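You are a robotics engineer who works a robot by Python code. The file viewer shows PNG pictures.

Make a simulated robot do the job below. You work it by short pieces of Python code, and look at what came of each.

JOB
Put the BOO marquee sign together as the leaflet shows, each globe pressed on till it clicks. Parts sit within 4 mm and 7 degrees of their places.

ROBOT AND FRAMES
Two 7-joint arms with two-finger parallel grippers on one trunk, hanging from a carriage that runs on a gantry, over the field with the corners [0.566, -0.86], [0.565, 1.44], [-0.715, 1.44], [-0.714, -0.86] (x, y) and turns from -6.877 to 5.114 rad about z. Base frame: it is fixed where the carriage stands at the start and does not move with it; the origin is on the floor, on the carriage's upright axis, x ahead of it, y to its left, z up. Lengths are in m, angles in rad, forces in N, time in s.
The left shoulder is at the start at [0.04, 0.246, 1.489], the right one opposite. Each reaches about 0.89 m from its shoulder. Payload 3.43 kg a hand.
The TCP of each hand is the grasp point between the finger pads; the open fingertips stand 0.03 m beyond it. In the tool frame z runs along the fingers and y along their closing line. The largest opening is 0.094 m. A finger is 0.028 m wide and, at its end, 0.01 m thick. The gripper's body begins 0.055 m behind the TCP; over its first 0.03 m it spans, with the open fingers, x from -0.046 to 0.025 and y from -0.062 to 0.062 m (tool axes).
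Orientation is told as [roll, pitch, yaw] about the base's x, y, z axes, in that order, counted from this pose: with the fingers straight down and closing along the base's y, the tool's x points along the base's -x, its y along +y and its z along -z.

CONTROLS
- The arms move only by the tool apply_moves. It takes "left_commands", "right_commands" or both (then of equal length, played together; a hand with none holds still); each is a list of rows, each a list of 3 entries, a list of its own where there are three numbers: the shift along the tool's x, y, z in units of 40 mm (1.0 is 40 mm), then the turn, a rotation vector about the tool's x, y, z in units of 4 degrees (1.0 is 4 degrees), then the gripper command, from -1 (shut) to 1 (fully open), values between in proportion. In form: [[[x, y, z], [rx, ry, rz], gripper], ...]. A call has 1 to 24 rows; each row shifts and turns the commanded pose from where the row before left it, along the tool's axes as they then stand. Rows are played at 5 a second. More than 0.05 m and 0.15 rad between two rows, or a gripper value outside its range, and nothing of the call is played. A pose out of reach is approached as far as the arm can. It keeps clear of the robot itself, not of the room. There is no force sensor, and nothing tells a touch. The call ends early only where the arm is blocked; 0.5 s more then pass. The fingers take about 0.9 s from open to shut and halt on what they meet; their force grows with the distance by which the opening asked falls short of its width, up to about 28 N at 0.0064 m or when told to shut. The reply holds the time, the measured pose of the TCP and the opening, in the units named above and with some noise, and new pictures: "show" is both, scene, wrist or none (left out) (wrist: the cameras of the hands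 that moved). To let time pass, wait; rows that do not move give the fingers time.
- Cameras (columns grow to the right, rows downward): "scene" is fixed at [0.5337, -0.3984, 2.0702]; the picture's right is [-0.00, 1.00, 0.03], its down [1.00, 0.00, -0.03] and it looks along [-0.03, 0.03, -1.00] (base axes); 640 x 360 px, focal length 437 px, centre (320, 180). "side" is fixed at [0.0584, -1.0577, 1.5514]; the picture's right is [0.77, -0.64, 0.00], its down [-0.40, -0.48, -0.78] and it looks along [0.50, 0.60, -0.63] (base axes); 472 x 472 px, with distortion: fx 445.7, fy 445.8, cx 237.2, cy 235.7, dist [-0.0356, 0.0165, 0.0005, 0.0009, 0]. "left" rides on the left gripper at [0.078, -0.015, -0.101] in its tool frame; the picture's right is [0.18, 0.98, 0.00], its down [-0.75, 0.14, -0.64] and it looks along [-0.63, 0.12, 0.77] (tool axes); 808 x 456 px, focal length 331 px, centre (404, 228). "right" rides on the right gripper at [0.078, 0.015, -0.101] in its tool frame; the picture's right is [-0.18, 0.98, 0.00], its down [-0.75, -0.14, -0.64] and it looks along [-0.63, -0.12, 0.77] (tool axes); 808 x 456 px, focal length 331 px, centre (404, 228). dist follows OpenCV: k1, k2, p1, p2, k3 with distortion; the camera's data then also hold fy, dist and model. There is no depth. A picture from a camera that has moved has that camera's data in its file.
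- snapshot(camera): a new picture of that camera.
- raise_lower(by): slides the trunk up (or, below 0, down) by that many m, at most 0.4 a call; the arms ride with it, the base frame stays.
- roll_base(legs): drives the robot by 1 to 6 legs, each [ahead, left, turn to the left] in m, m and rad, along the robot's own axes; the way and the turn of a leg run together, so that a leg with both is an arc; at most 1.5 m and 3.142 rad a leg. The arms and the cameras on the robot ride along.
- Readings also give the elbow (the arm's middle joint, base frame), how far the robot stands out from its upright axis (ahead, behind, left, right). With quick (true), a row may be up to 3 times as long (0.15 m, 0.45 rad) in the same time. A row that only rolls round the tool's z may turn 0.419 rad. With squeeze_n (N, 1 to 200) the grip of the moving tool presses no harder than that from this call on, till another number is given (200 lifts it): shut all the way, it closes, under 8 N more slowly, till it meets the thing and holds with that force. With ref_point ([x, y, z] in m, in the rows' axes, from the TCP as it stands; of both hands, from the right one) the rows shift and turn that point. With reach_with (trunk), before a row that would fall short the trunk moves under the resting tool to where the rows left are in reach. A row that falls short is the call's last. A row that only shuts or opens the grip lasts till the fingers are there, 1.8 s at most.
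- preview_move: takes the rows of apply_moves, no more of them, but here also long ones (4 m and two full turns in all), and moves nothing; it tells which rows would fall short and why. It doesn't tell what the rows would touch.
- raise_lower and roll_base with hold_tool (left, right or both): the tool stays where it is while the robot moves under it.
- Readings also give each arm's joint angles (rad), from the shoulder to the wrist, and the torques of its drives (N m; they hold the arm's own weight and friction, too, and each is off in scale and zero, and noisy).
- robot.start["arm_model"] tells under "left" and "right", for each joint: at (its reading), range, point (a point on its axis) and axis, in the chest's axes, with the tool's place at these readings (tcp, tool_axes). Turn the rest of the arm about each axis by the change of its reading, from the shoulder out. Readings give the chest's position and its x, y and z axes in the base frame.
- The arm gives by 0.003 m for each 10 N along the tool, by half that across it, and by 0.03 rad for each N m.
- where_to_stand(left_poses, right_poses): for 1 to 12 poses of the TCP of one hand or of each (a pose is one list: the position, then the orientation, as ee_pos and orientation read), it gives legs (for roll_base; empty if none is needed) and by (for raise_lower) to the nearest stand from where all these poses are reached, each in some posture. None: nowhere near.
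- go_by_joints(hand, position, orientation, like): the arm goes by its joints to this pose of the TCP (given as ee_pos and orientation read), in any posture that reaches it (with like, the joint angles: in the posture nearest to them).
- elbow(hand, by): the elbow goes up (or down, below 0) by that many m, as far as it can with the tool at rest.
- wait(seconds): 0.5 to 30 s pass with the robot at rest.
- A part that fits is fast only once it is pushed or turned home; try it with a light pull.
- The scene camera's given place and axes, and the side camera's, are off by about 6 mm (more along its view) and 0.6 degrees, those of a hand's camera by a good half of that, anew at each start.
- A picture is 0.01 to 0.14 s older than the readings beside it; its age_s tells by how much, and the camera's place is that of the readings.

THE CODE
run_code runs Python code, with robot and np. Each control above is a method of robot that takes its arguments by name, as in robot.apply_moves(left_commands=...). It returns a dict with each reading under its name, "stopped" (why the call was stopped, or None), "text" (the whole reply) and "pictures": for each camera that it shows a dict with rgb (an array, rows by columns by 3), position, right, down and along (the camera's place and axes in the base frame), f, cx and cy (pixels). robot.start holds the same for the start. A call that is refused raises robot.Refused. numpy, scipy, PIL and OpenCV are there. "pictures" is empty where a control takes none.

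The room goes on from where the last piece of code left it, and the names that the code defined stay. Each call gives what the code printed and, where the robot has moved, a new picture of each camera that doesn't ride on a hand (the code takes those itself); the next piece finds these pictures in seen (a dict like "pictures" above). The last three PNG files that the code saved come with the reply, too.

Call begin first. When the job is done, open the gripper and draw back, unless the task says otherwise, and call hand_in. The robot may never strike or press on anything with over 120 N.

Request:
begin()

```text
The code runs in /workdir/runs/start0.
time_s: 0.0
left_ee_pos: [0.5704, -0.0132, 1.1854]
left_orientation: [0.001, 0.001, 0.002]
left_gripper_width: 0.0941
left_joint angles: [0.688, -0.269, -0.422, 1.262, 0.176, -1.995, 0.33]
left_joint torques: [22.61, -7.03, 0.39, 8.33, -0.03, -0.1, 0.11]
left_elbow: [0.2652, 0.1458, 1.2583]
right_ee_pos: [0.324, -0.4458, 1.1729]
right_orientation: [-0.001, 0.002, -0.002]
right_gripper_width: 0.0939
right_joint angles: [-0.36, 1.969, -0.096, 2.18, -0.972, 0.049, 2.25]
right_joint torques: [9.28, 13.6, 7.65, 0.12, -0.09, 0.23, -0.08]
right_elbow: [0.1144, -0.5623, 1.5978]
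trunk travel left (down, up): [-0.722, 0.059]
robot x, y, heading: [0.0015, 0.0001, -0.003]
stands out: [0.62, 0.094, 0.317, 0.642]
chest position: [-0.0003, -0.0003, 1.4887]
chest axes: [[1.0, 0.0, 0.0], [0.0, 1.0, 0.0], [0.0, 0.0, 1.0]]
at 0 s; pictures: scene, side
```

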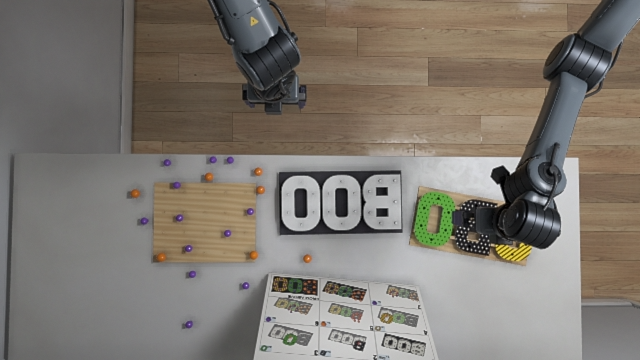

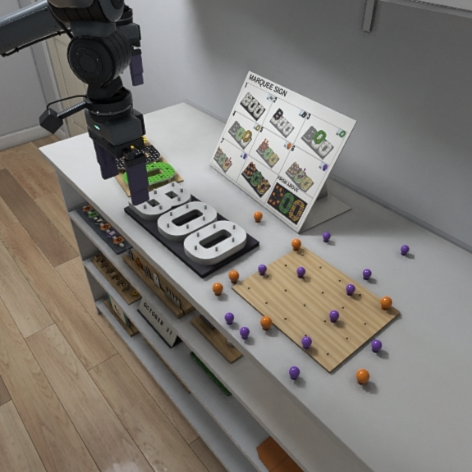

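```python
import numpy as np, json
from PIL import Image
print(robot.start.keys())
for k,v in robot.start.items():
    if k not in('pictures','text'): print(k,v)
for k,p in robot.start['pictures'].items():
    print(k,{a:b for a,b in p.items() if a!='rgb'})
def save(p,name,scale=1,box=None):
    im=Image.fromarray(p['rgb'] if isinstance(p,dict) else p)
    if box: im=im.crop(box)
    if scale!=1: im=im.resize((int(im.width*scale),int(im.height*scale)),Image.LANCZOS)
    im.save(name)
r=robot.snapshot(camera='left'); save(r['pictures']['left'],'l.png')
print(r['text'])
r2=robot.snapshot(camera='right'); save(r2['pictures']['right'],'r.png')
save(robot.start['pictures']['side'],'s.png',3)
```

```text
dict_keys(['stopped', 'text', 'time_s', 'left_ee_pos', 'left_orientation', 'left_gripper_width', 'left_joint angles', 'left_joint torques', 'left_elbow', 'right_ee_pos', 'right_orientation', 'right_gripper_width', 'right_joint angles', 'right_joint torques', 'right_elbow', 'trunk travel left (down, up)', 'robot x, y, heading', 'stands out', 'chest position', 'chest axes', 'pictures', 'arm_model'])
stopped None
time_s 0.0
left_ee_pos [0.5704, -0.0132, 1.1854]
left_orientation [0.001, 0.001, 0.002]
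left_gripper_width 0.0941
left_joint angles [0.688, -0.269, -0.422, 1.262, 0.176, -1.995, 0.33]
left_joint torques [22.61, -7.03, 0.39, 8.33, -0.03, -0.1, 0.11]
left_elbow [0.2652, 0.1458, 1.2583]
right_ee_pos [0.324, -0.4458, 1.1729]
right_orientation [-0.001, 0.002, -0.002]
right_gripper_width 0.0939
right_joint angles [-0.36, 1.969, -0.096, 2.18, -0.972, 0.049, 2.25]
right_joint torques [9.28, 13.6, 7.65, 0.12, -0.09, 0.23, -0.08]
right_elbow [0.1144, -0.5623, 1.5978]
trunk travel left (down, up) [-0.722, 0.059]
robot x, y, heading [0.0015, 0.0001, -0.003]
stands out [0.62, 0.094, 0.317, 0.642]
chest position [-0.0003, -0.0003, 1.4887]
chest axes [[1.0, 0.0, 0.0], [0.0, 1.0, 0.0], [0.0, 0.0, 1.0]]
arm_model {'left': {'at': [0.68731, -0.2693, -0.4222, 1.26222, 0.1768, -1.99509, 0.33004], 'range': [[-1.15192, 2.96706], [-0.40143, 2.56563], [-2.56563, 2.56563], [0.03491, 2.51327], [-1.46608, 1.46608], [-2.00713, 2.00713], [-3.00197, 3.00197]], 'point': [[0.04, 0.1732, 0.0], [0.04, 0.2462, 0.0], [0.1022, 0.2191, -0.0757], [0.2671, 0.1437, -0.2317], [0.5034, 0.0102, -0.1455], [0.5707, -0.0129, -0.1133], [0.5707, -0.0129, -0.1683]], 'axis': [[0.0, -1.0, 0.0], [0.773, 0.0, 0.6345], [-0.6116, 0.266, 0.7451], [-0.4707, -0.8793, -0.0724], [-0.3896, 0.1334, 0.9113], [-0.3241, -0.946, 0.0], [-0.0001, 0.0, 1.0]], 'slides': [False, False, False, False, False, False, False], 'tcp': [0.5707, -0.0129, -0.3033], 'tool_axes': [[-1.0, 0.0, -0.0001], [0.0, 1.0, 0.0], [0.0001, 0.0, -1.0]]}, 'right': {'at': [-0.36006, 1.96821, -0.09547, 2.17992, -0.97267, 0.04939, 2.24973], 'range': [[-1.15192, 2.96706], [-0.40143, 2.56563], [-2.56563, 2.56563], [0.03491, 2.51327], [-1.46608, 1.46608], [-2.00713, 2.00713], [-3.00197, 3.00197]], 'point': [[0.04, -0.1732, 0.0], [0.04, -0.2462, 0.0], [0.0539,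 -0.3399, 0.0368], [0.1144, -0.5597, 0.1092], [0.321, -0.4433, -0.0484], [0.3234, -0.4463, -0.1265], [0.3234, -0.4463, -0.1815]], 'axis': [[0.0, -1.0, 0.0], [-0.9359, 0.0, 0.3524], [0.1364, -0.922, 0.3623], [0.4127, 0.3853, 0.8254], [0.6271, -0.7773, 0.0493], [0.7783, 0.6279, 0.0], [0.0, 0.0, -1.0]], 'slides': [False, False, False, False, False, False, False], 'tcp': [0.3234, -0.4463, -0.3165], 'tool_axes': [[-1.0, 0.0001, 0.0], [0.0001, 1.0, 0.0], [0.0, 0.0, -1.0]]}}
scene {'position': array([ 0.5337, -0.3984,  2.0702]), 'right': array([-1.000e-04,  9.996e-01,  2.930e-02]), 'down': array([ 9.996e-01,  9.000e-04, -2.710e-02]), 'along': array([-0.0271,  0.0293, -0.9992]), 'f': 437.3, 'cx': 320.0, 'cy': 180.0, 'age_s': 0.089}
right {'position': array([ 0.2456, -0.4321,  1.2751]), 'right': array([0.184 , 0.9829, 0.001 ]), 'down': array([ 0.7534, -0.1417,  0.6422]), 'along': array([ 0.6313, -0.1173, -0.7666]), 'f': 331.2, 'cx': 404.0, 'cy': 228.0, 'age_s': 0.097}
left {'position': array([ 0.4942, -0.0271,  1.2863]), 'right': array([-1.847e-01,  9.828e-01, -7.000e-04]), 'down': array([0.7539, 0.1421, 0.6414]), 'along': array([ 0.6306,  0.118 , -0.7672]), 'f': 331.2, 'cx': 404.0, 'cy': 228.0, 'age_s': 0.09}
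side {'position': array([ 0.0584, -1.0577,  1.5514]), 'right': array([ 0.7654, -0.6436,  0.    ]), 'down': array([-0.4027, -0.4789, -0.78  ]), 'along': array([ 0.502 ,  0.597 , -0.6257]), 'f': 445.7, 'cx': 237.2, 'cy': 235.7, 'fy': 445.8, 'dist': array([-0.0356,  0.0165,  0.0005,  0.0009,  0.    ]), 'model': 'radial', 'age_s': 0.105}
taken
at 0 s; pictures: l.png, r.png, s.png
```

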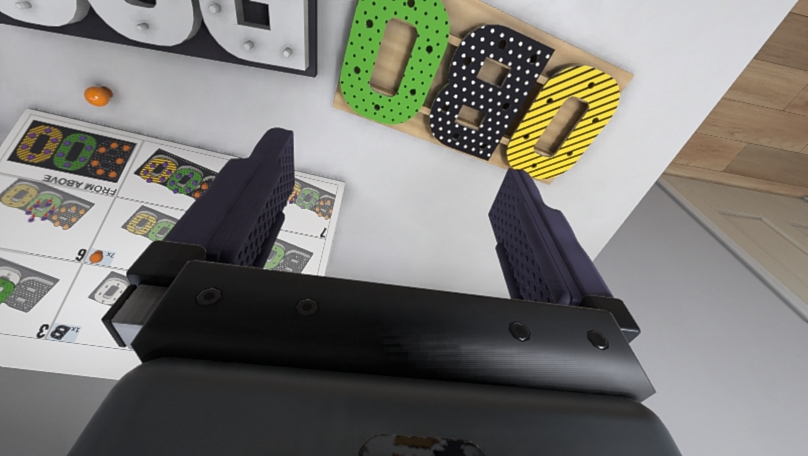

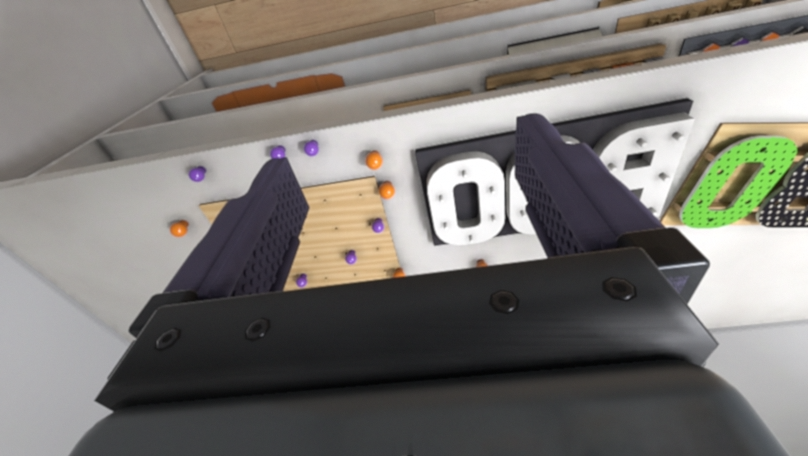

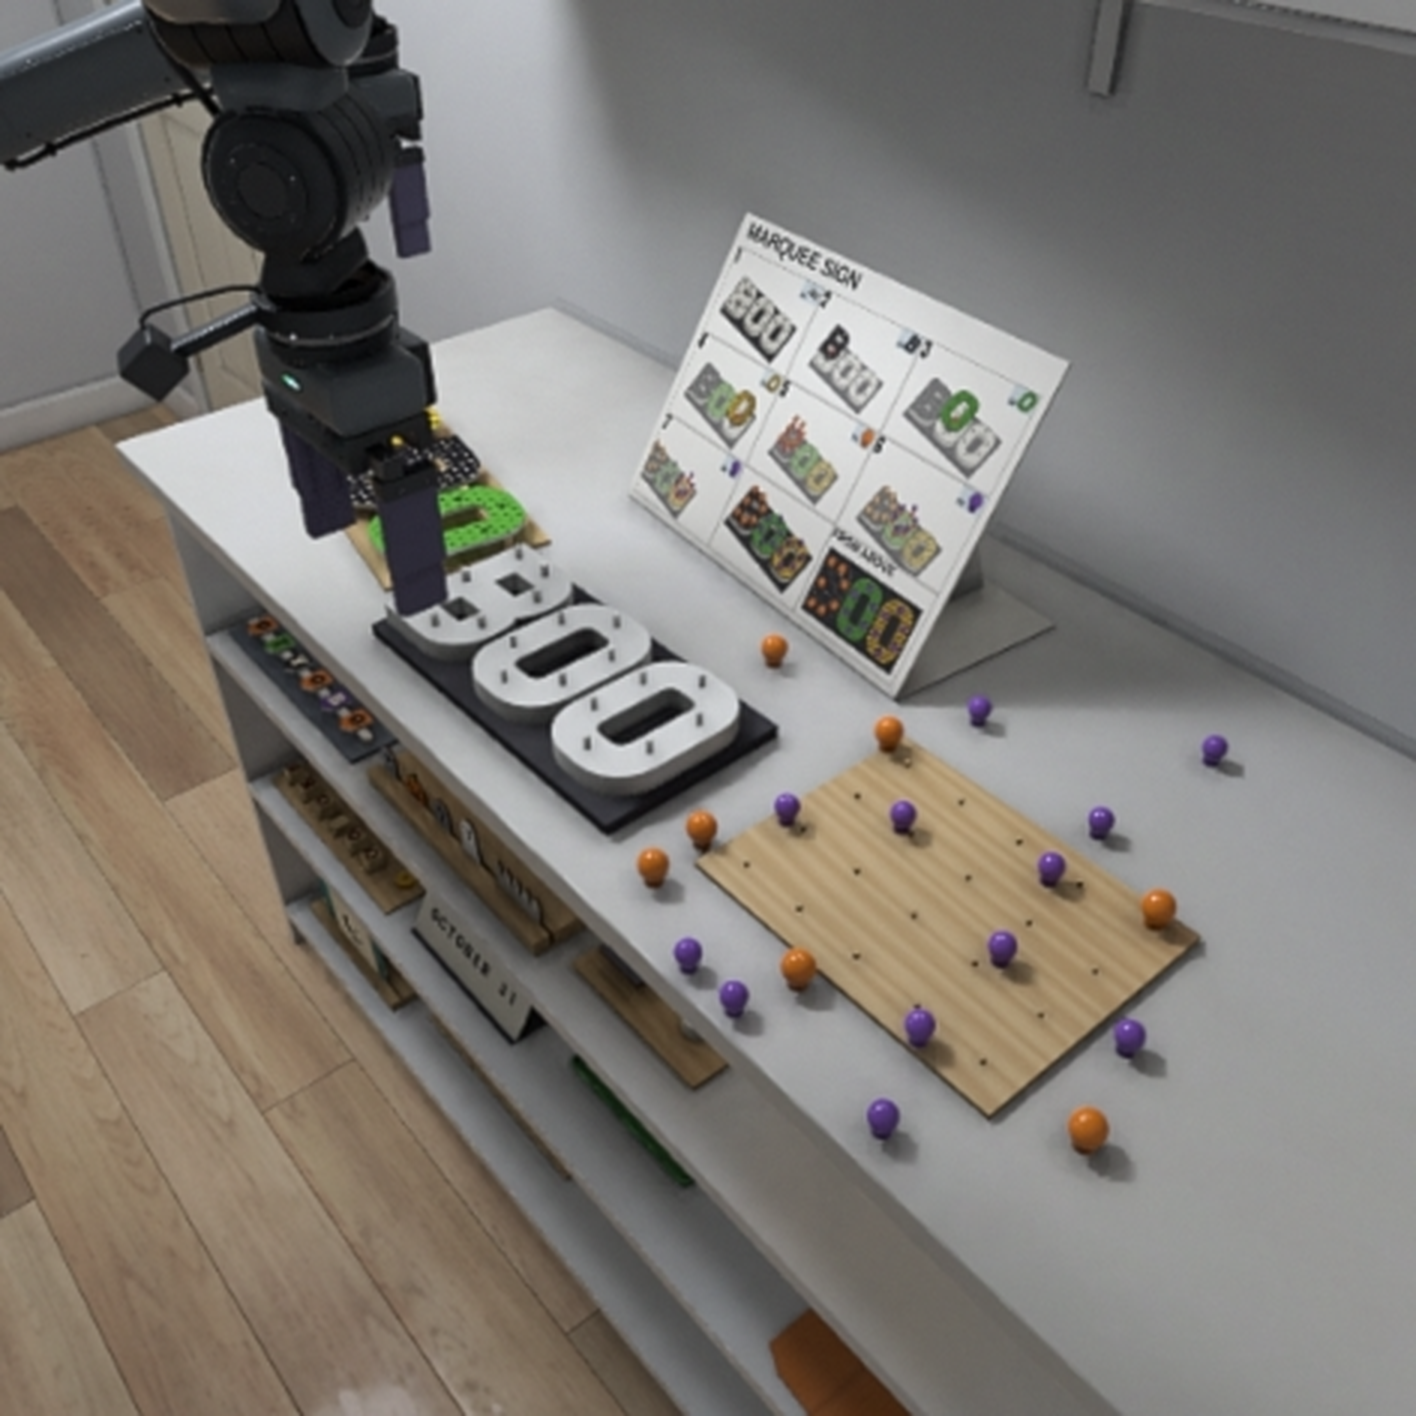

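```python
import cv2
from scipy.spatial.transform import Rotation as Rot
def ray(p,u,v):
    if 'dist' in p:
        K=np.array([[p['f'],0,p['cx']],[0,p.get('fy',p['f']),p['cy']],[0,0,1]])
        x,y=cv2.undistortPoints(np.array([[[u,v]]],float),K,np.array(p['dist'],float))[0,0]
    else:
        x=(u-p['cx'])/p['f']; y=(v-p['cy'])/p['f']
    d=np.array(p['along'])+x*np.array(p['right'])+y*np.array(p['down'])
    return np.array(p['position'],float),d/np.linalg.norm(d)
def onz(p,u,v,z):
    o,d=ray(p,u,v); return o+d*(z-o[2])/d[2]
def tri(obs):
    A=np.zeros((3,3));b=np.zeros(3);rs=[]
    for p,u,v in obs:
        o,d=ray(p,u,v);M=np.eye(3)-np.outer(d,d);A+=M;b+=M@o;rs.append((o,M))
    X=np.linalg.solve(A,b)
    return X,[round(float(np.linalg.norm(M@(X-o))),4) for o,M in rs]
def proj(p,X):
    X=np.asarray(X,float)-np.array(p['position'])
    z=X@np.array(p['along']);x=X@np.array(p['right'])/z;y=X@np.array(p['down'])/z
    if 'dist' in p:
        k1,k2,p1,p2,k3=p['dist'];r2=x*x+y*y;s=1+k1*r2+k2*r2**2+k3*r2**3
        x,y=x*s+2*p1*x*y+p2*(r2+2*x*x),y*s+p1*(r2+2*y*y)+2*p2*x*y
    return np.stack([p['cx']+p['f']*x,p['cy']+p.get('fy',p['f'])*y],-1)
S0=robot.start['pictures']
sc,sd=S0['scene'],S0['side']
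for a,b in [((307,258.5),(774/3,649/3)),((135,193.5),(1088/3,1128/3)),((189,324.5),(1214/3,747/3)),((167,162.5),(883/3,1116/3)),((153,263),(1199/3,938/3)),((279,171),(611/3,822/3))]:
    print(tri([(sc,*a),(sd,*b)]))
print(tri([(sc,270,273),(sd,897/3,697/3)]),tri([(sc,416,281),(sd,630/3,497/3)]))
save(sc,'s.png',3,(100,130,600,360))
```

```text
(array([ 0.7051256 , -0.3910169 ,  0.87387134]), [0.0125, 0.0125])
(array([ 0.53083955, -0.85750228,  0.86784408]), [0.0107, 0.0107])
(array([ 0.88309914, -0.70771587,  0.87316208]), [0.0104, 0.0104])
(array([ 0.44526923, -0.7732344 ,  0.86682662]), [0.0112, 0.0112])
(array([ 0.72010197, -0.81001802,  0.8564384 ]), [0.0116, 0.0116])
(array([ 0.46861226, -0.47006219,  0.87144247]), [0.0097, 0.0097])
(array([ 0.74828891, -0.49333219,  0.86129733]), [0.0101, 0.0101]) (array([ 0.77196924, -0.09337057,  0.86642046]), [0.0088, 0.0088])
at 0 s; pictures: s.png
```

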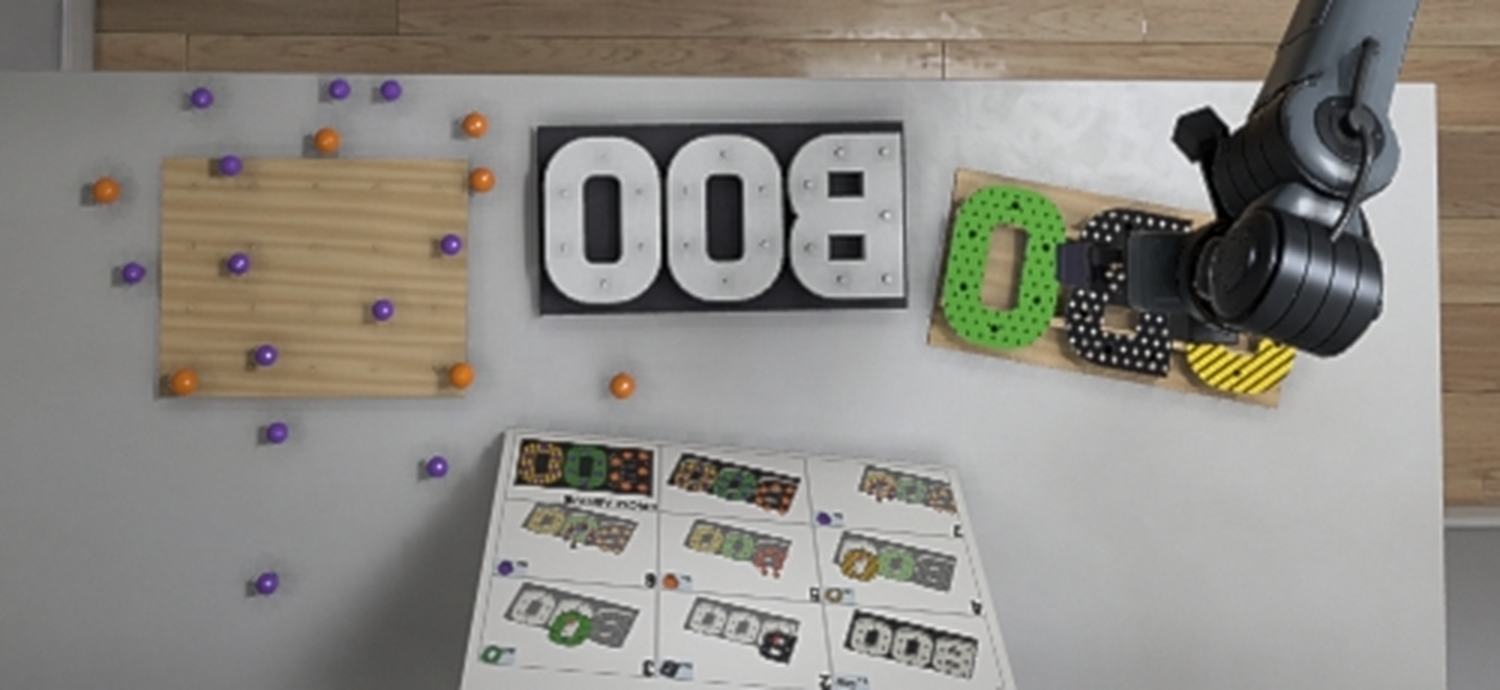

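```python
R0=np.diag([-1.,1,-1])
def rpy2R(o): return Rot.from_euler('xyz',o).as_matrix()@R0
def R2rpy(R): return Rot.from_matrix(R@R0).as_euler('xyz')
last={'r':robot.start}
G={'left':1.0,'right':1.0}
def upd(r):
    last['r']=r
    if r.get('stopped'): print('STOPPED:',r['stopped'])
    return r
def pose(h,r=None):
    r=r or last['r']
    return np.array(r[h+'_ee_pos']),rpy2R(r[h+'_orientation'])
def mkrows(p,R,p1,R1,g,step=0.04,astep=0.12,n=None):
    dp=np.asarray(p1,float)-p; rv=Rot.from_matrix(R.T@R1).as_rotvec()
    if n is None: n=max(1,int(np.ceil(max(np.linalg.norm(dp)/step,np.linalg.norm(rv)/astep))))
    rows=[];Rc=R.copy()
    for i in range(n):
        rows.append([(Rc.T@dp/n/0.04).tolist(),(rv/n/np.radians(4)).tolist(),float(g)])
        Rc=Rc@Rot.from_rotvec(rv/n).as_matrix()
    return rows
def play(h,rows,**kw):
    for i in range(0,len(rows),24):
        r=upd(robot.apply_moves(**{h+'_commands':rows[i:i+24]},**kw))
        if r.get('stopped'): break
    return r
def show(h):
    r=last['r'];print(h,r[h+'_ee_pos'],r[h+'_orientation'],'w',r[h+'_gripper_width'],'q',r[h+'_joint angles'],'elb',r[h+'_elbow'],'t',r['time_s'])
p,R=pose('right')
rows=mkrows(p,R,[0.52,-0.30,1.17],rpy2R([0,-0.5,0]),1)
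print(robot.preview_move(right_commands=rows)['text'])
print(robot.where_to_stand(right_poses=[[0.55,-0.3,0.9,0,0,0],[0.55,-0.85,0.87,0,0,0],[0.88,-0.7,0.87,0,0,0],[0.6,0.15,0.88,0,0,0]])['text'])
```

```text
every row is in reach
legs: [[0.375, -0.3, 0.0], [0.0, 0.0, 1.047]]
by: -0.1
at 0 s; pictures: scene, side
```

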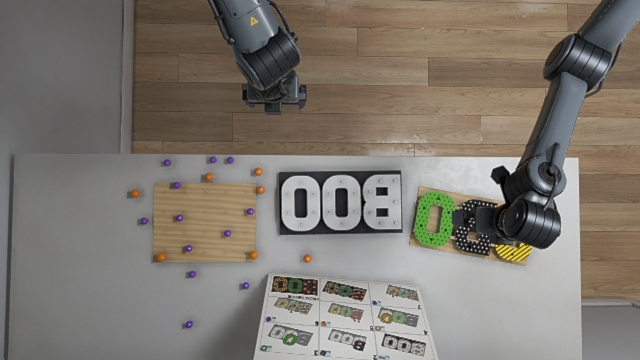

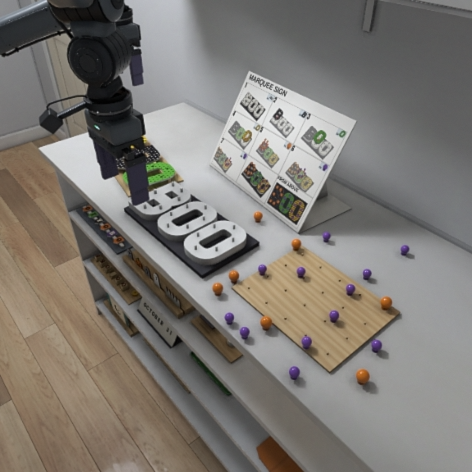

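```python
def goto(h,p1,R1=None,g=None,step=0.04,astep=0.12,**kw):
    p,R=pose(h)
    if R1 is None: R1=R
    if g is not None: G[h]=g
    return play(h,mkrows(p,R,p1,R1,G[h],step,astep),**kw)
def snap(c):
    r=robot.snapshot(camera=c); return r['pictures'][c]
goto('left',[0.36,0.33,1.22],rpy2R([0,0,0]));show('left')
goto('right',[0.58,-0.30,1.15],rpy2R([0,-0.6,0]));show('right')
p=snap('right');save(np.rot90(p['rgb'],2).copy(),'r.png',2)
```

```text
STOPPED: stopped in row 1 (left hand): the arm was blocked (arm near the robot's body); the commanded pose is now the measured one
left [0.5704, -0.0133, 1.1853] [0.001, 0.001, 0.002] w 0.0941 q [0.688, -0.269, -0.422, 1.262, 0.176, -1.995, 0.33] elb [0.2652, 0.1458, 1.2583] t 0.6
right [0.5815, -0.3008, 1.1494] [0.004, -0.601, 0.0] w 0.0939 q [-1.162, 2.421, 0.562, 1.824, -0.461, -0.37, 2.524] elb [0.293, -0.456, 1.5703] t 3.3
at 3 s; pictures: scene, side, r.png
```

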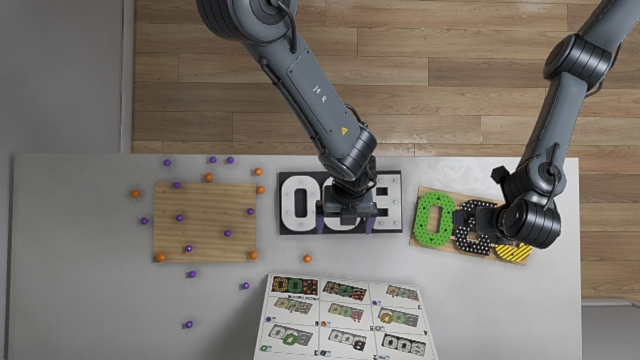

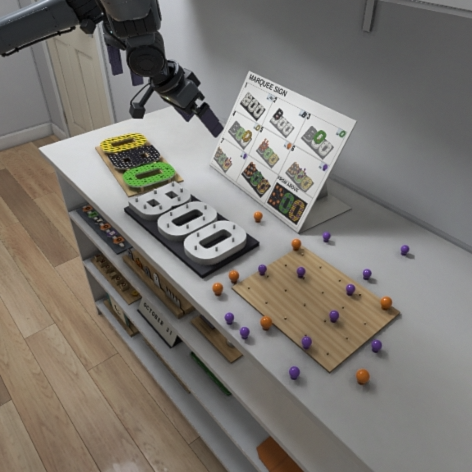

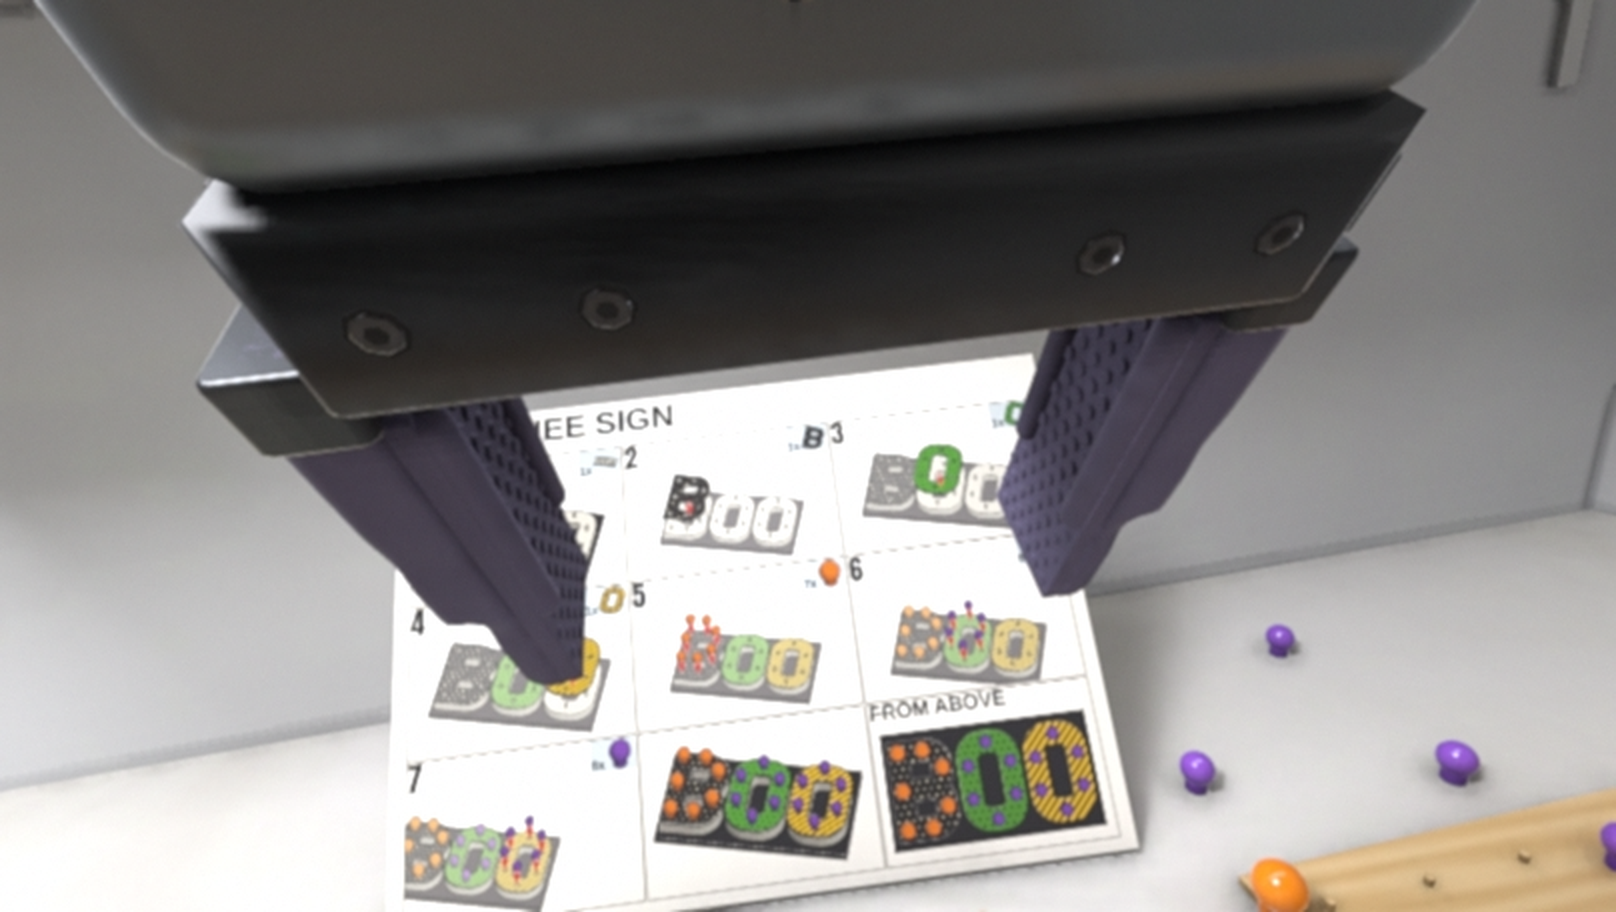

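```python
def un(x,y,s=2): return (807.5-x/s,455.5-y/s)
print(tri([(p,*un(1033,354)),(sd,1069/3,363/3)]))
print(tri([(p,*un(1138,848)),(sd,897/3,697/3)]))
print(robot.preview_move(left_commands=mkrows(*pose('left'),[0.56,0.2,1.2],rpy2R([0,0,0]),1))['text'])
```

```text
(array([ 0.88548581, -0.49926937,  1.11625903]), [0.0027, 0.0027])
(array([ 0.73822944, -0.48503098,  0.85432346]), [0.0054, 0.0054])
left hand would fall short: row 1, 2, 3, 4, 5, 6 (row 1: joint 6 at its end (1 is at the shoulder); short by 0.017 m and 0.0 rad; another posture of the arm reaches the last pose; with reach_with the robot looks for a place from which the rows are in reach)
at 3 s; pictures: scene, side
```

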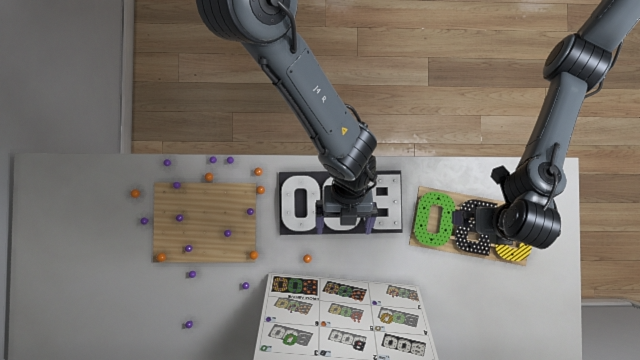

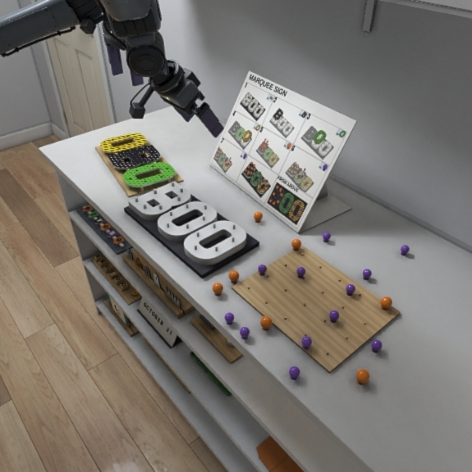

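```python
from scipy.optimize import least_squares
AM=robot.start['arm_model']
def fk(h,q,full=False):
    m=AM[h];T=np.eye(4);pts=[]
    for i in range(7):
        a=np.array(m['axis'][i]);a=a/np.linalg.norm(a);c=np.array(m['point'][i])
        pts.append(T[:3,:3]@c+T[:3,3])
        Ri=Rot.from_rotvec(a*(q[i]-m['at'][i])).as_matrix();Ti=np.eye(4);Ti[:3,:3]=Ri;Ti[:3,3]=c-Ri@c
        T=T@Ti
    p=T[:3,:3]@np.array(m['tcp'])+T[:3,3];R=T[:3,:3]@np.array(m['tool_axes']).T
    return (p,R,pts) if full else (p,R)
def chest(r=None):
    r=r or last['r'];return np.array(r['chest position']),np.array(r['chest axes']).T
pc,Rc=chest();pp,RR=fk('right',last['r']['right_joint angles']);print(pc+Rc@pp,R2rpy(Rc@RR),last['r']['right_ee_pos'])
def iks(h,p,R,n=60,seed=0):
    rg=np.array(AM[h]['range']);rng=np.random.default_rng(seed);out=[]
    mid=rg.mean(1);hw=(rg[:,1]-rg[:,0])/2
    for k in range(n):
        q0=rng.uniform(rg[:,0],rg[:,1])
        def f(q):
            a,B=fk(h,q);return np.r_[(a-p)*10,Rot.from_matrix(R.T@B).as_rotvec()*2,0.03*((q-mid)/hw)**3]
        s=least_squares(f,q0,bounds=(rg[:,0],rg[:,1]),max_nfev=80)
        if np.linalg.norm(s.fun[:6])<0.01:
            mg=np.min(np.minimum(s.x-rg[:,0],rg[:,1]-s.x))
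            if not any(np.abs(s.x-o[1]).max()<0.15 for o in out): out.append((mg,s.x))
    return sorted(out,key=lambda o:-o[0])
for P in [[0.4,0.3,-0.3],[0.42,0.25,-0.45],[0.45,0.1,-0.45],[0.4,0.3,-0.55]]:
    print(P)
    for mg,q in iks('left',np.array(P),R0,15): print('  ',round(mg,2),q.round(2),fk('left',q,True)[2][3].round(2))
```

```text
[ 0.58107338 -0.30061759  1.14847964] [ 3.04720658e-03 -6.00316390e-01  3.67538305e-04] [0.5815, -0.3008, 1.1494]
[0.4, 0.3, -0.3]
   0.24 [-0.91  2.32  0.57  2.14 -0.94  0.12  2.71] [0.25 0.48 0.13]
   0.2 [ 1.9   1.01 -2.11  2.11 -1.27  0.02  2.63] [0.24 0.52 0.05]
[0.42, 0.25, -0.45]
   0.31 [ 1.34  0.82 -1.85  1.8  -1.16 -0.26  2.53] [ 0.28  0.47 -0.07]
[0.45, 0.1, -0.45]
   0.24 [ 1.37  0.39 -1.87  1.58 -1.19 -0.19  2.76] [ 0.36  0.35 -0.08]
[0.4, 0.3, -0.55]
   0.38 [ 0.85  0.88 -1.47  1.58 -1.08 -0.44  2.14] [ 0.22  0.49 -0.16]
   0.0 [ 1.47 -0.4   2.45  1.65  0.66 -0.16 -2.79] [ 0.36  0.13 -0.06]
at 3 s; pictures: none, as the robot has not moved
```

```python
try:
    r=upd(robot.go_by_joints(hand='left',position=[0.45,0.2,1.2],orientation=[0,0,-0.3],like=[1.9,1.0,-2.1,2.0,-1.2,0,2.3]))
except robot.Refused as e: print(e)
show('left')
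goto('right',[0.69,-0.39,1.02],rpy2R([0,-0.55,0]));show('right')
p=snap('right');save(np.rot90(p['rgb'],2).copy(),'r.png',2)
```

```text
left [0.4496, 0.201, 1.2002] [0.0, 0.0, -0.298] w 0.0941 q [1.803, 0.693, -1.962, 1.932, -1.283, 0.086, 2.487] elb [0.3157, 0.4386, 1.5462] t 7.3
right [0.6006, -0.3188, 1.1246] [0.003, -0.591, 0.0] w 0.0939 q [-1.162, 2.557, 0.375, 1.709, -0.281, -0.284, 2.588] elb [0.3162, -0.4224, 1.5753] t 8.7
at 9 s; pictures: scene, side, r.png
```

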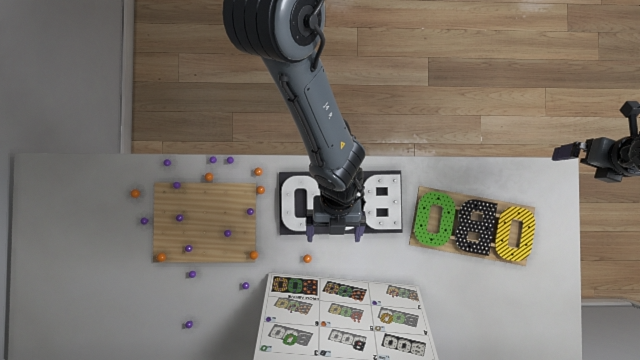

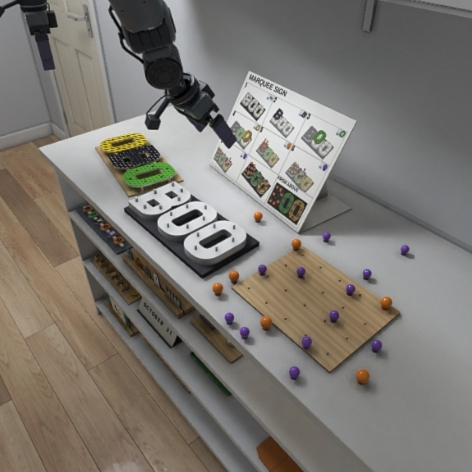

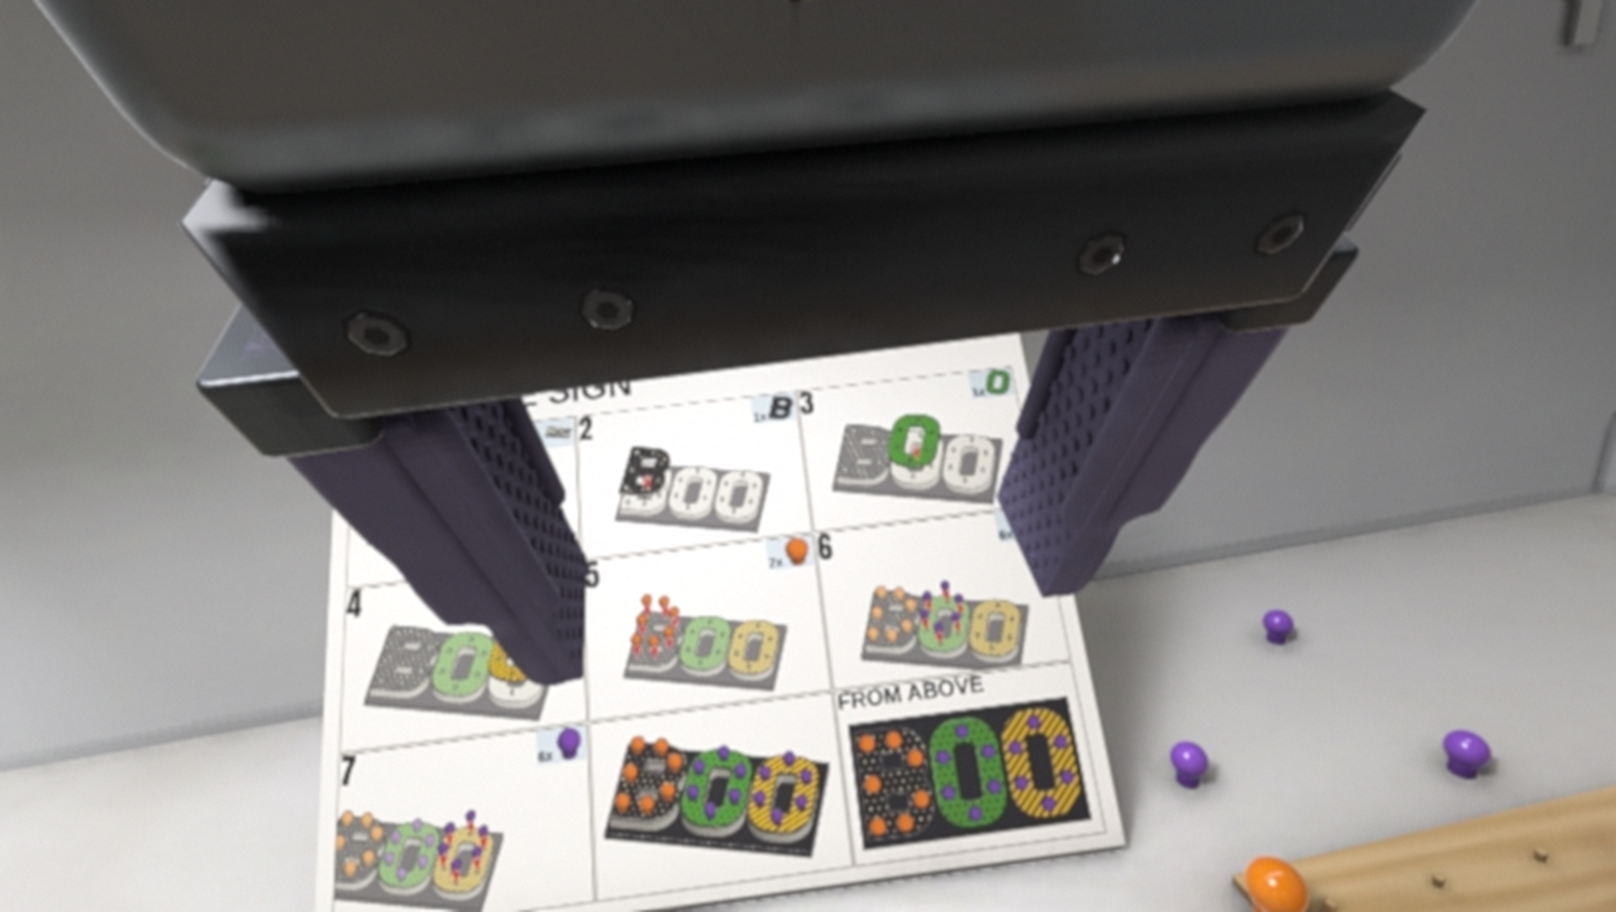

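```python
print(last['r']['text'])
for P,yaw in [([0.45,-0.3,-0.33],0.3),([0.45,-0.1,-0.55],0),([0.45,-0.25,-0.55],0),([0.35,-0.5,-0.55],0),([0.45,-0.1,-0.45],0),([0.35,-0.1,-0.55],0),([0.35,-0.2,-0.62],0),([0.45,-0.1,-0.55],0.8),([0.45,-0.1,-0.55],1.57)]:
    print(P,yaw)
    for mg,q in iks('right',np.array(P),rpy2R([0,0,yaw]),12): print('  ',round(mg,2),q.round(2),fk('right',q,True)[2][3].round(2))
```

```text
time_s: 8.7
left_ee_pos: [0.4506, 0.2002, 1.1992]
left_orientation: [0.0, -0.001, -0.301]
left_gripper_width: 0.0941
left_joint angles: [1.808, 0.691, -1.957, 1.932, -1.288, 0.091, 2.487]
left_joint torques: [21.01, -0.62, 8.71, -2.05, -0.09, -0.05, 0.08]
left_elbow: [0.3127, 0.4399, 1.5434]
right_ee_pos: [0.6006, -0.3188, 1.1246]
right_orientation: [0.003, -0.591, 0.0]
right_gripper_width: 0.0939
right_joint angles: [-1.162, 2.557, 0.375, 1.709, -0.281, -0.284, 2.588]
right_joint torques: [19.58, 3.15, 6.39, -1.97, 0.46, -0.37, -0.03]
right_elbow: [0.3162, -0.4224, 1.5753]
right hand out of reach, approached as far as the arm can: row 2 (row 2: joint 1, 2 at its end (1 is at the shoulder); short by 0.039 m and 0.017 rad)
right joints allow a turn about the tool's z of: [0.349, -5.585]
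trunk travel left (down, up): [-0.722, 0.059]
robot x, y, heading: [0.0015, 0.0001, -0.003]
stands out: [0.63, 0.094, 0.516, 0.504]
chest position: [0.0, -0.0009, 1.4896]
chest axes: [[1.0, 0.0, 0.0], [0.0, 1.0, 0.0], [0.0, 0.0, 1.0]]
[0.45, -0.3, -0.33] 0.3
   0.25 [ 1.79  0.91 -2.08  1.89 -1.22  0.03  2.23] [ 0.27 -0.5   0.04]
   0.1 [-1.05  2.41  0.6   1.94 -0.89  0.16  2.34] [ 0.28 -0.46  0.11]
[0.45, -0.1, -0.55] 0
   0.29 [ 1.01  0.34 -1.61  1.28 -1.18 -0.44  2.43] [ 0.32 -0.33 -0.18]
[0.45, -0.25, -0.55] 0
   0.4 [ 0.07 -0.    0.1   1.52 -0.47 -1.59  0.36] [ 0.09 -0.25 -0.34]
   0.37 [ 0.99  0.69 -1.59  1.41 -1.1  -0.37  2.21] [ 0.28 -0.44 -0.16]
   0.0 [ 1.52 -0.4   2.57  1.51  0.56  0.01 -2.71] [ 0.36 -0.13 -0.04]
[0.35, -0.5, -0.55] 0
   0.54 [ 0.62  1.23 -1.28  1.49 -0.92 -0.23  1.71] [ 0.13 -0.56 -0.11]
   0.41 [ 0.05  0.03  0.82  1.53 -0.64 -1.6  -0.18] [ 0.08 -0.28 -0.34]
   0.2 [ 0.99 -0.14  1.74  1.42  1.22 -0.53 -2.8 ] [ 0.32 -0.23 -0.19]
[0.45, -0.1, -0.45] 0
   0.24 [ 1.37  0.39 -1.87  1.58 -1.19 -0.19  2.76] [ 0.36 -0.35 -0.08]
[0.35, -0.1, -0.55] 0
   0.27 [ 0.94  0.46 -1.67  1.63 -1.19 -0.58  2.66] [ 0.29 -0.37 -0.19]
[0.35, -0.2, -0.62] 0
   0.44 [-0.2   0.04 -0.14  1.6  -0.05 -1.4   0.2 ] [ 0.   -0.25 -0.34]
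   0.4 [ 0.47  0.63 -1.15  1.49 -1.06 -0.76  2.03] [ 0.18 -0.42 -0.25]
[0.45, -0.1, -0.55] 0.8
   0.37 [ 1.11  0.33 -1.78  1.3  -1.1  -0.33  1.72] [ 0.33 -0.33 -0.15]
[0.45, -0.1, -0.55] 1.57
   0.38 [ 1.12  0.32 -1.82  1.31 -1.08 -0.31  0.96] [ 0.34 -0.32 -0.15]
   0.36 [ 0.15 -0.04 -0.24  1.41 -0.57 -1.57 -0.75] [ 0.12 -0.23 -0.33]
at 9 s; pictures: none, as the robot has not moved
```

```python
def goto(h,p1,R1=None,g=None,step=0.04,astep=0.12,**kw):
    p,R=pose(h)
    if R1 is None: R1=R
    if g is not None: G[h]=g
    r=play(h,mkrows(p,R,p1,R1,G[h],step,astep),**kw)
    p,R=pose(h);e=np.linalg.norm(p-np.asarray(p1));a=np.linalg.norm(Rot.from_matrix(R.T@R1).as_rotvec())
    if e>0.004 or a>0.03 or 'out of reach' in r['text']:
        print('NOT REACHED',h,np.round(p1,4),'err',round(e,4),round(a,3),[l for l in r['text'].split('\n') if 'reach' in l]); return False
    return True
goto('right',[0.46,-0.33,1.19],rpy2R([0,-0.2,0.2]));show('right')
try:
    r=upd(robot.go_by_joints(hand='right',position=[0.45,-0.33,1.19],orientation=[0,0,0.2],like=[1.79,0.91,-2.08,1.89,-1.22,0.03,2.23]))
except robot.Refused as e: print(e)
show('right')
```

```text
right [0.4598, -0.3289, 1.1933] [-0.003, -0.202, 0.205] w 0.0939 q [-0.792, 2.354, 0.353, 2.066, -0.679, 0.049, 2.41] elb [0.2397, -0.4793, 1.6397] t 10.0
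right [0.4499, -0.3302, 1.1905] [-0.001, -0.004, 0.199] w 0.0939 q [1.799, 1.002, -1.983, 1.895, -1.325, 0.047, 2.246] elb [0.2434, -0.5174, 1.5265] t 16.0
at 16 s; pictures: scene, side
```

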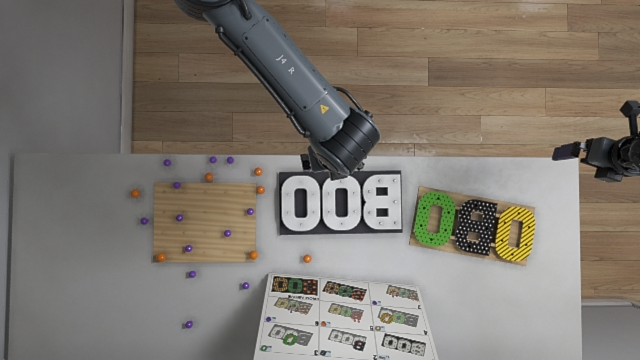

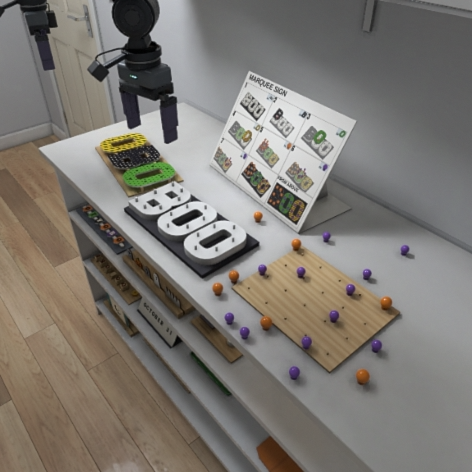

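```python
print(onz(sd,1415/3,770/3,0.85),onz(sd,555/3,305/3,0.85),onz(sd,120/3,443/3,0.85))
o,d=ray(sd,1100/3,95/3);print([ (o+d*(x-o[0])/d[0]).round(3) for x in (1.0,1.05)])
print(onz(sc,13,155,0.85),onz(sc,578,158,0.85),onz(sc,130,100,0))
r=upd(robot.roll_base(legs=[[0.0,-0.40,0],[0.17,0,0]]));print(r['text'])
```

```text
[ 0.9990578 -0.8107091  0.85     ] [1.01743527 0.41156006 0.85      ] [0.4171401  0.40374223 0.85      ]
[array([ 1.   , -0.408,  1.278]), array([ 1.05 , -0.373,  1.263])]
[ 0.43282649 -1.20430772  0.85      ] [0.43732395 0.37188917 0.85      ] [ 0.10212427 -1.23138552  0.        ]
time_s: 19.7
left_ee_pos: [0.6118, -0.207, 1.2007]
left_orientation: [-0.002, 0.001, -0.312]
left_gripper_width: 0.0941
left_joint angles: [1.808, 0.691, -1.963, 1.934, -1.283, 0.089, 2.489]
left_joint torques: [21.04, -0.72, 8.91, -1.45, 0.04, -0.08, 0.13]
left_elbow: [0.4775, 0.0343, 1.5459]
right_ee_pos: [0.607, -0.7374, 1.1915]
right_orientation: [-0.002, -0.001, 0.191]
right_gripper_width: 0.0939
right_joint angles: [1.799, 1.002, -1.983, 1.895, -1.325, 0.045, 2.246]
right_joint torques: [16.64, -2.16, 9.74, 0.51, -0.04, 0.17, -0.06]
right_elbow: [0.3995, -0.9204, 1.523]
trunk travel left (down, up): [-0.724, 0.057]
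robot x, y, heading: [0.1613, -0.4046, -0.008]
stands out: [0.504, 0.094, 0.516, 0.595]
chest position: [0.1607, -0.4033, 1.4919]
chest axes: [[1.0, -0.0086, 0.0001], [0.0086, 1.0, 0.0], [-0.0001, 0.0, 1.0]]
at 20 s; pictures: scene, side
```

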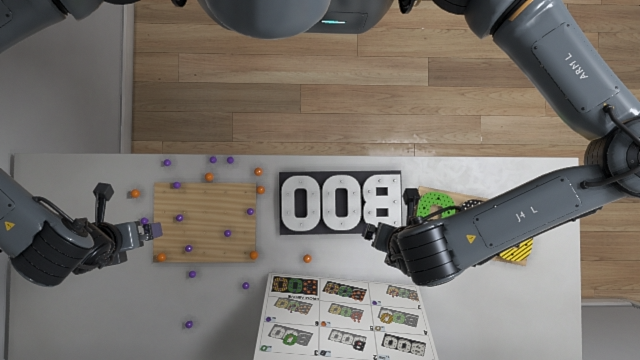

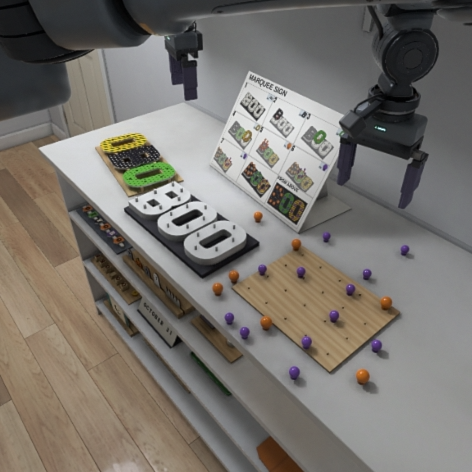

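```python
ims=[]
goto('left',[0.64,-0.22,1.14],rpy2R([0,-0.6,-0.2]));show('left')
p=snap('left');save(np.rot90(p['rgb'],2).copy(),'a.png',2)
goto('left',[0.69,-0.38,1.0],rpy2R([0,-0.6,-0.2]));show('left')
p=snap('left');save(np.rot90(p['rgb'],2).copy(),'b.png',2)
```

```text
left [0.6388, -0.2214, 1.1382] [0.002, -0.602, -0.201] w 0.0941 q [1.642, 0.85, -2.075, 2.145, -0.784, -0.7, 2.449] elb [0.449, 0.0764, 1.4852] t 21.5
left [0.6907, -0.3789, 0.999] [0.002, -0.601, -0.203] w 0.0941 q [1.29, 0.265, -2.059, 1.501, -0.6, -0.728, 2.423] elb [0.5218, -0.0982, 1.3826] t 23.2
at 23 s; pictures: scene, side, a.png, b.png
```

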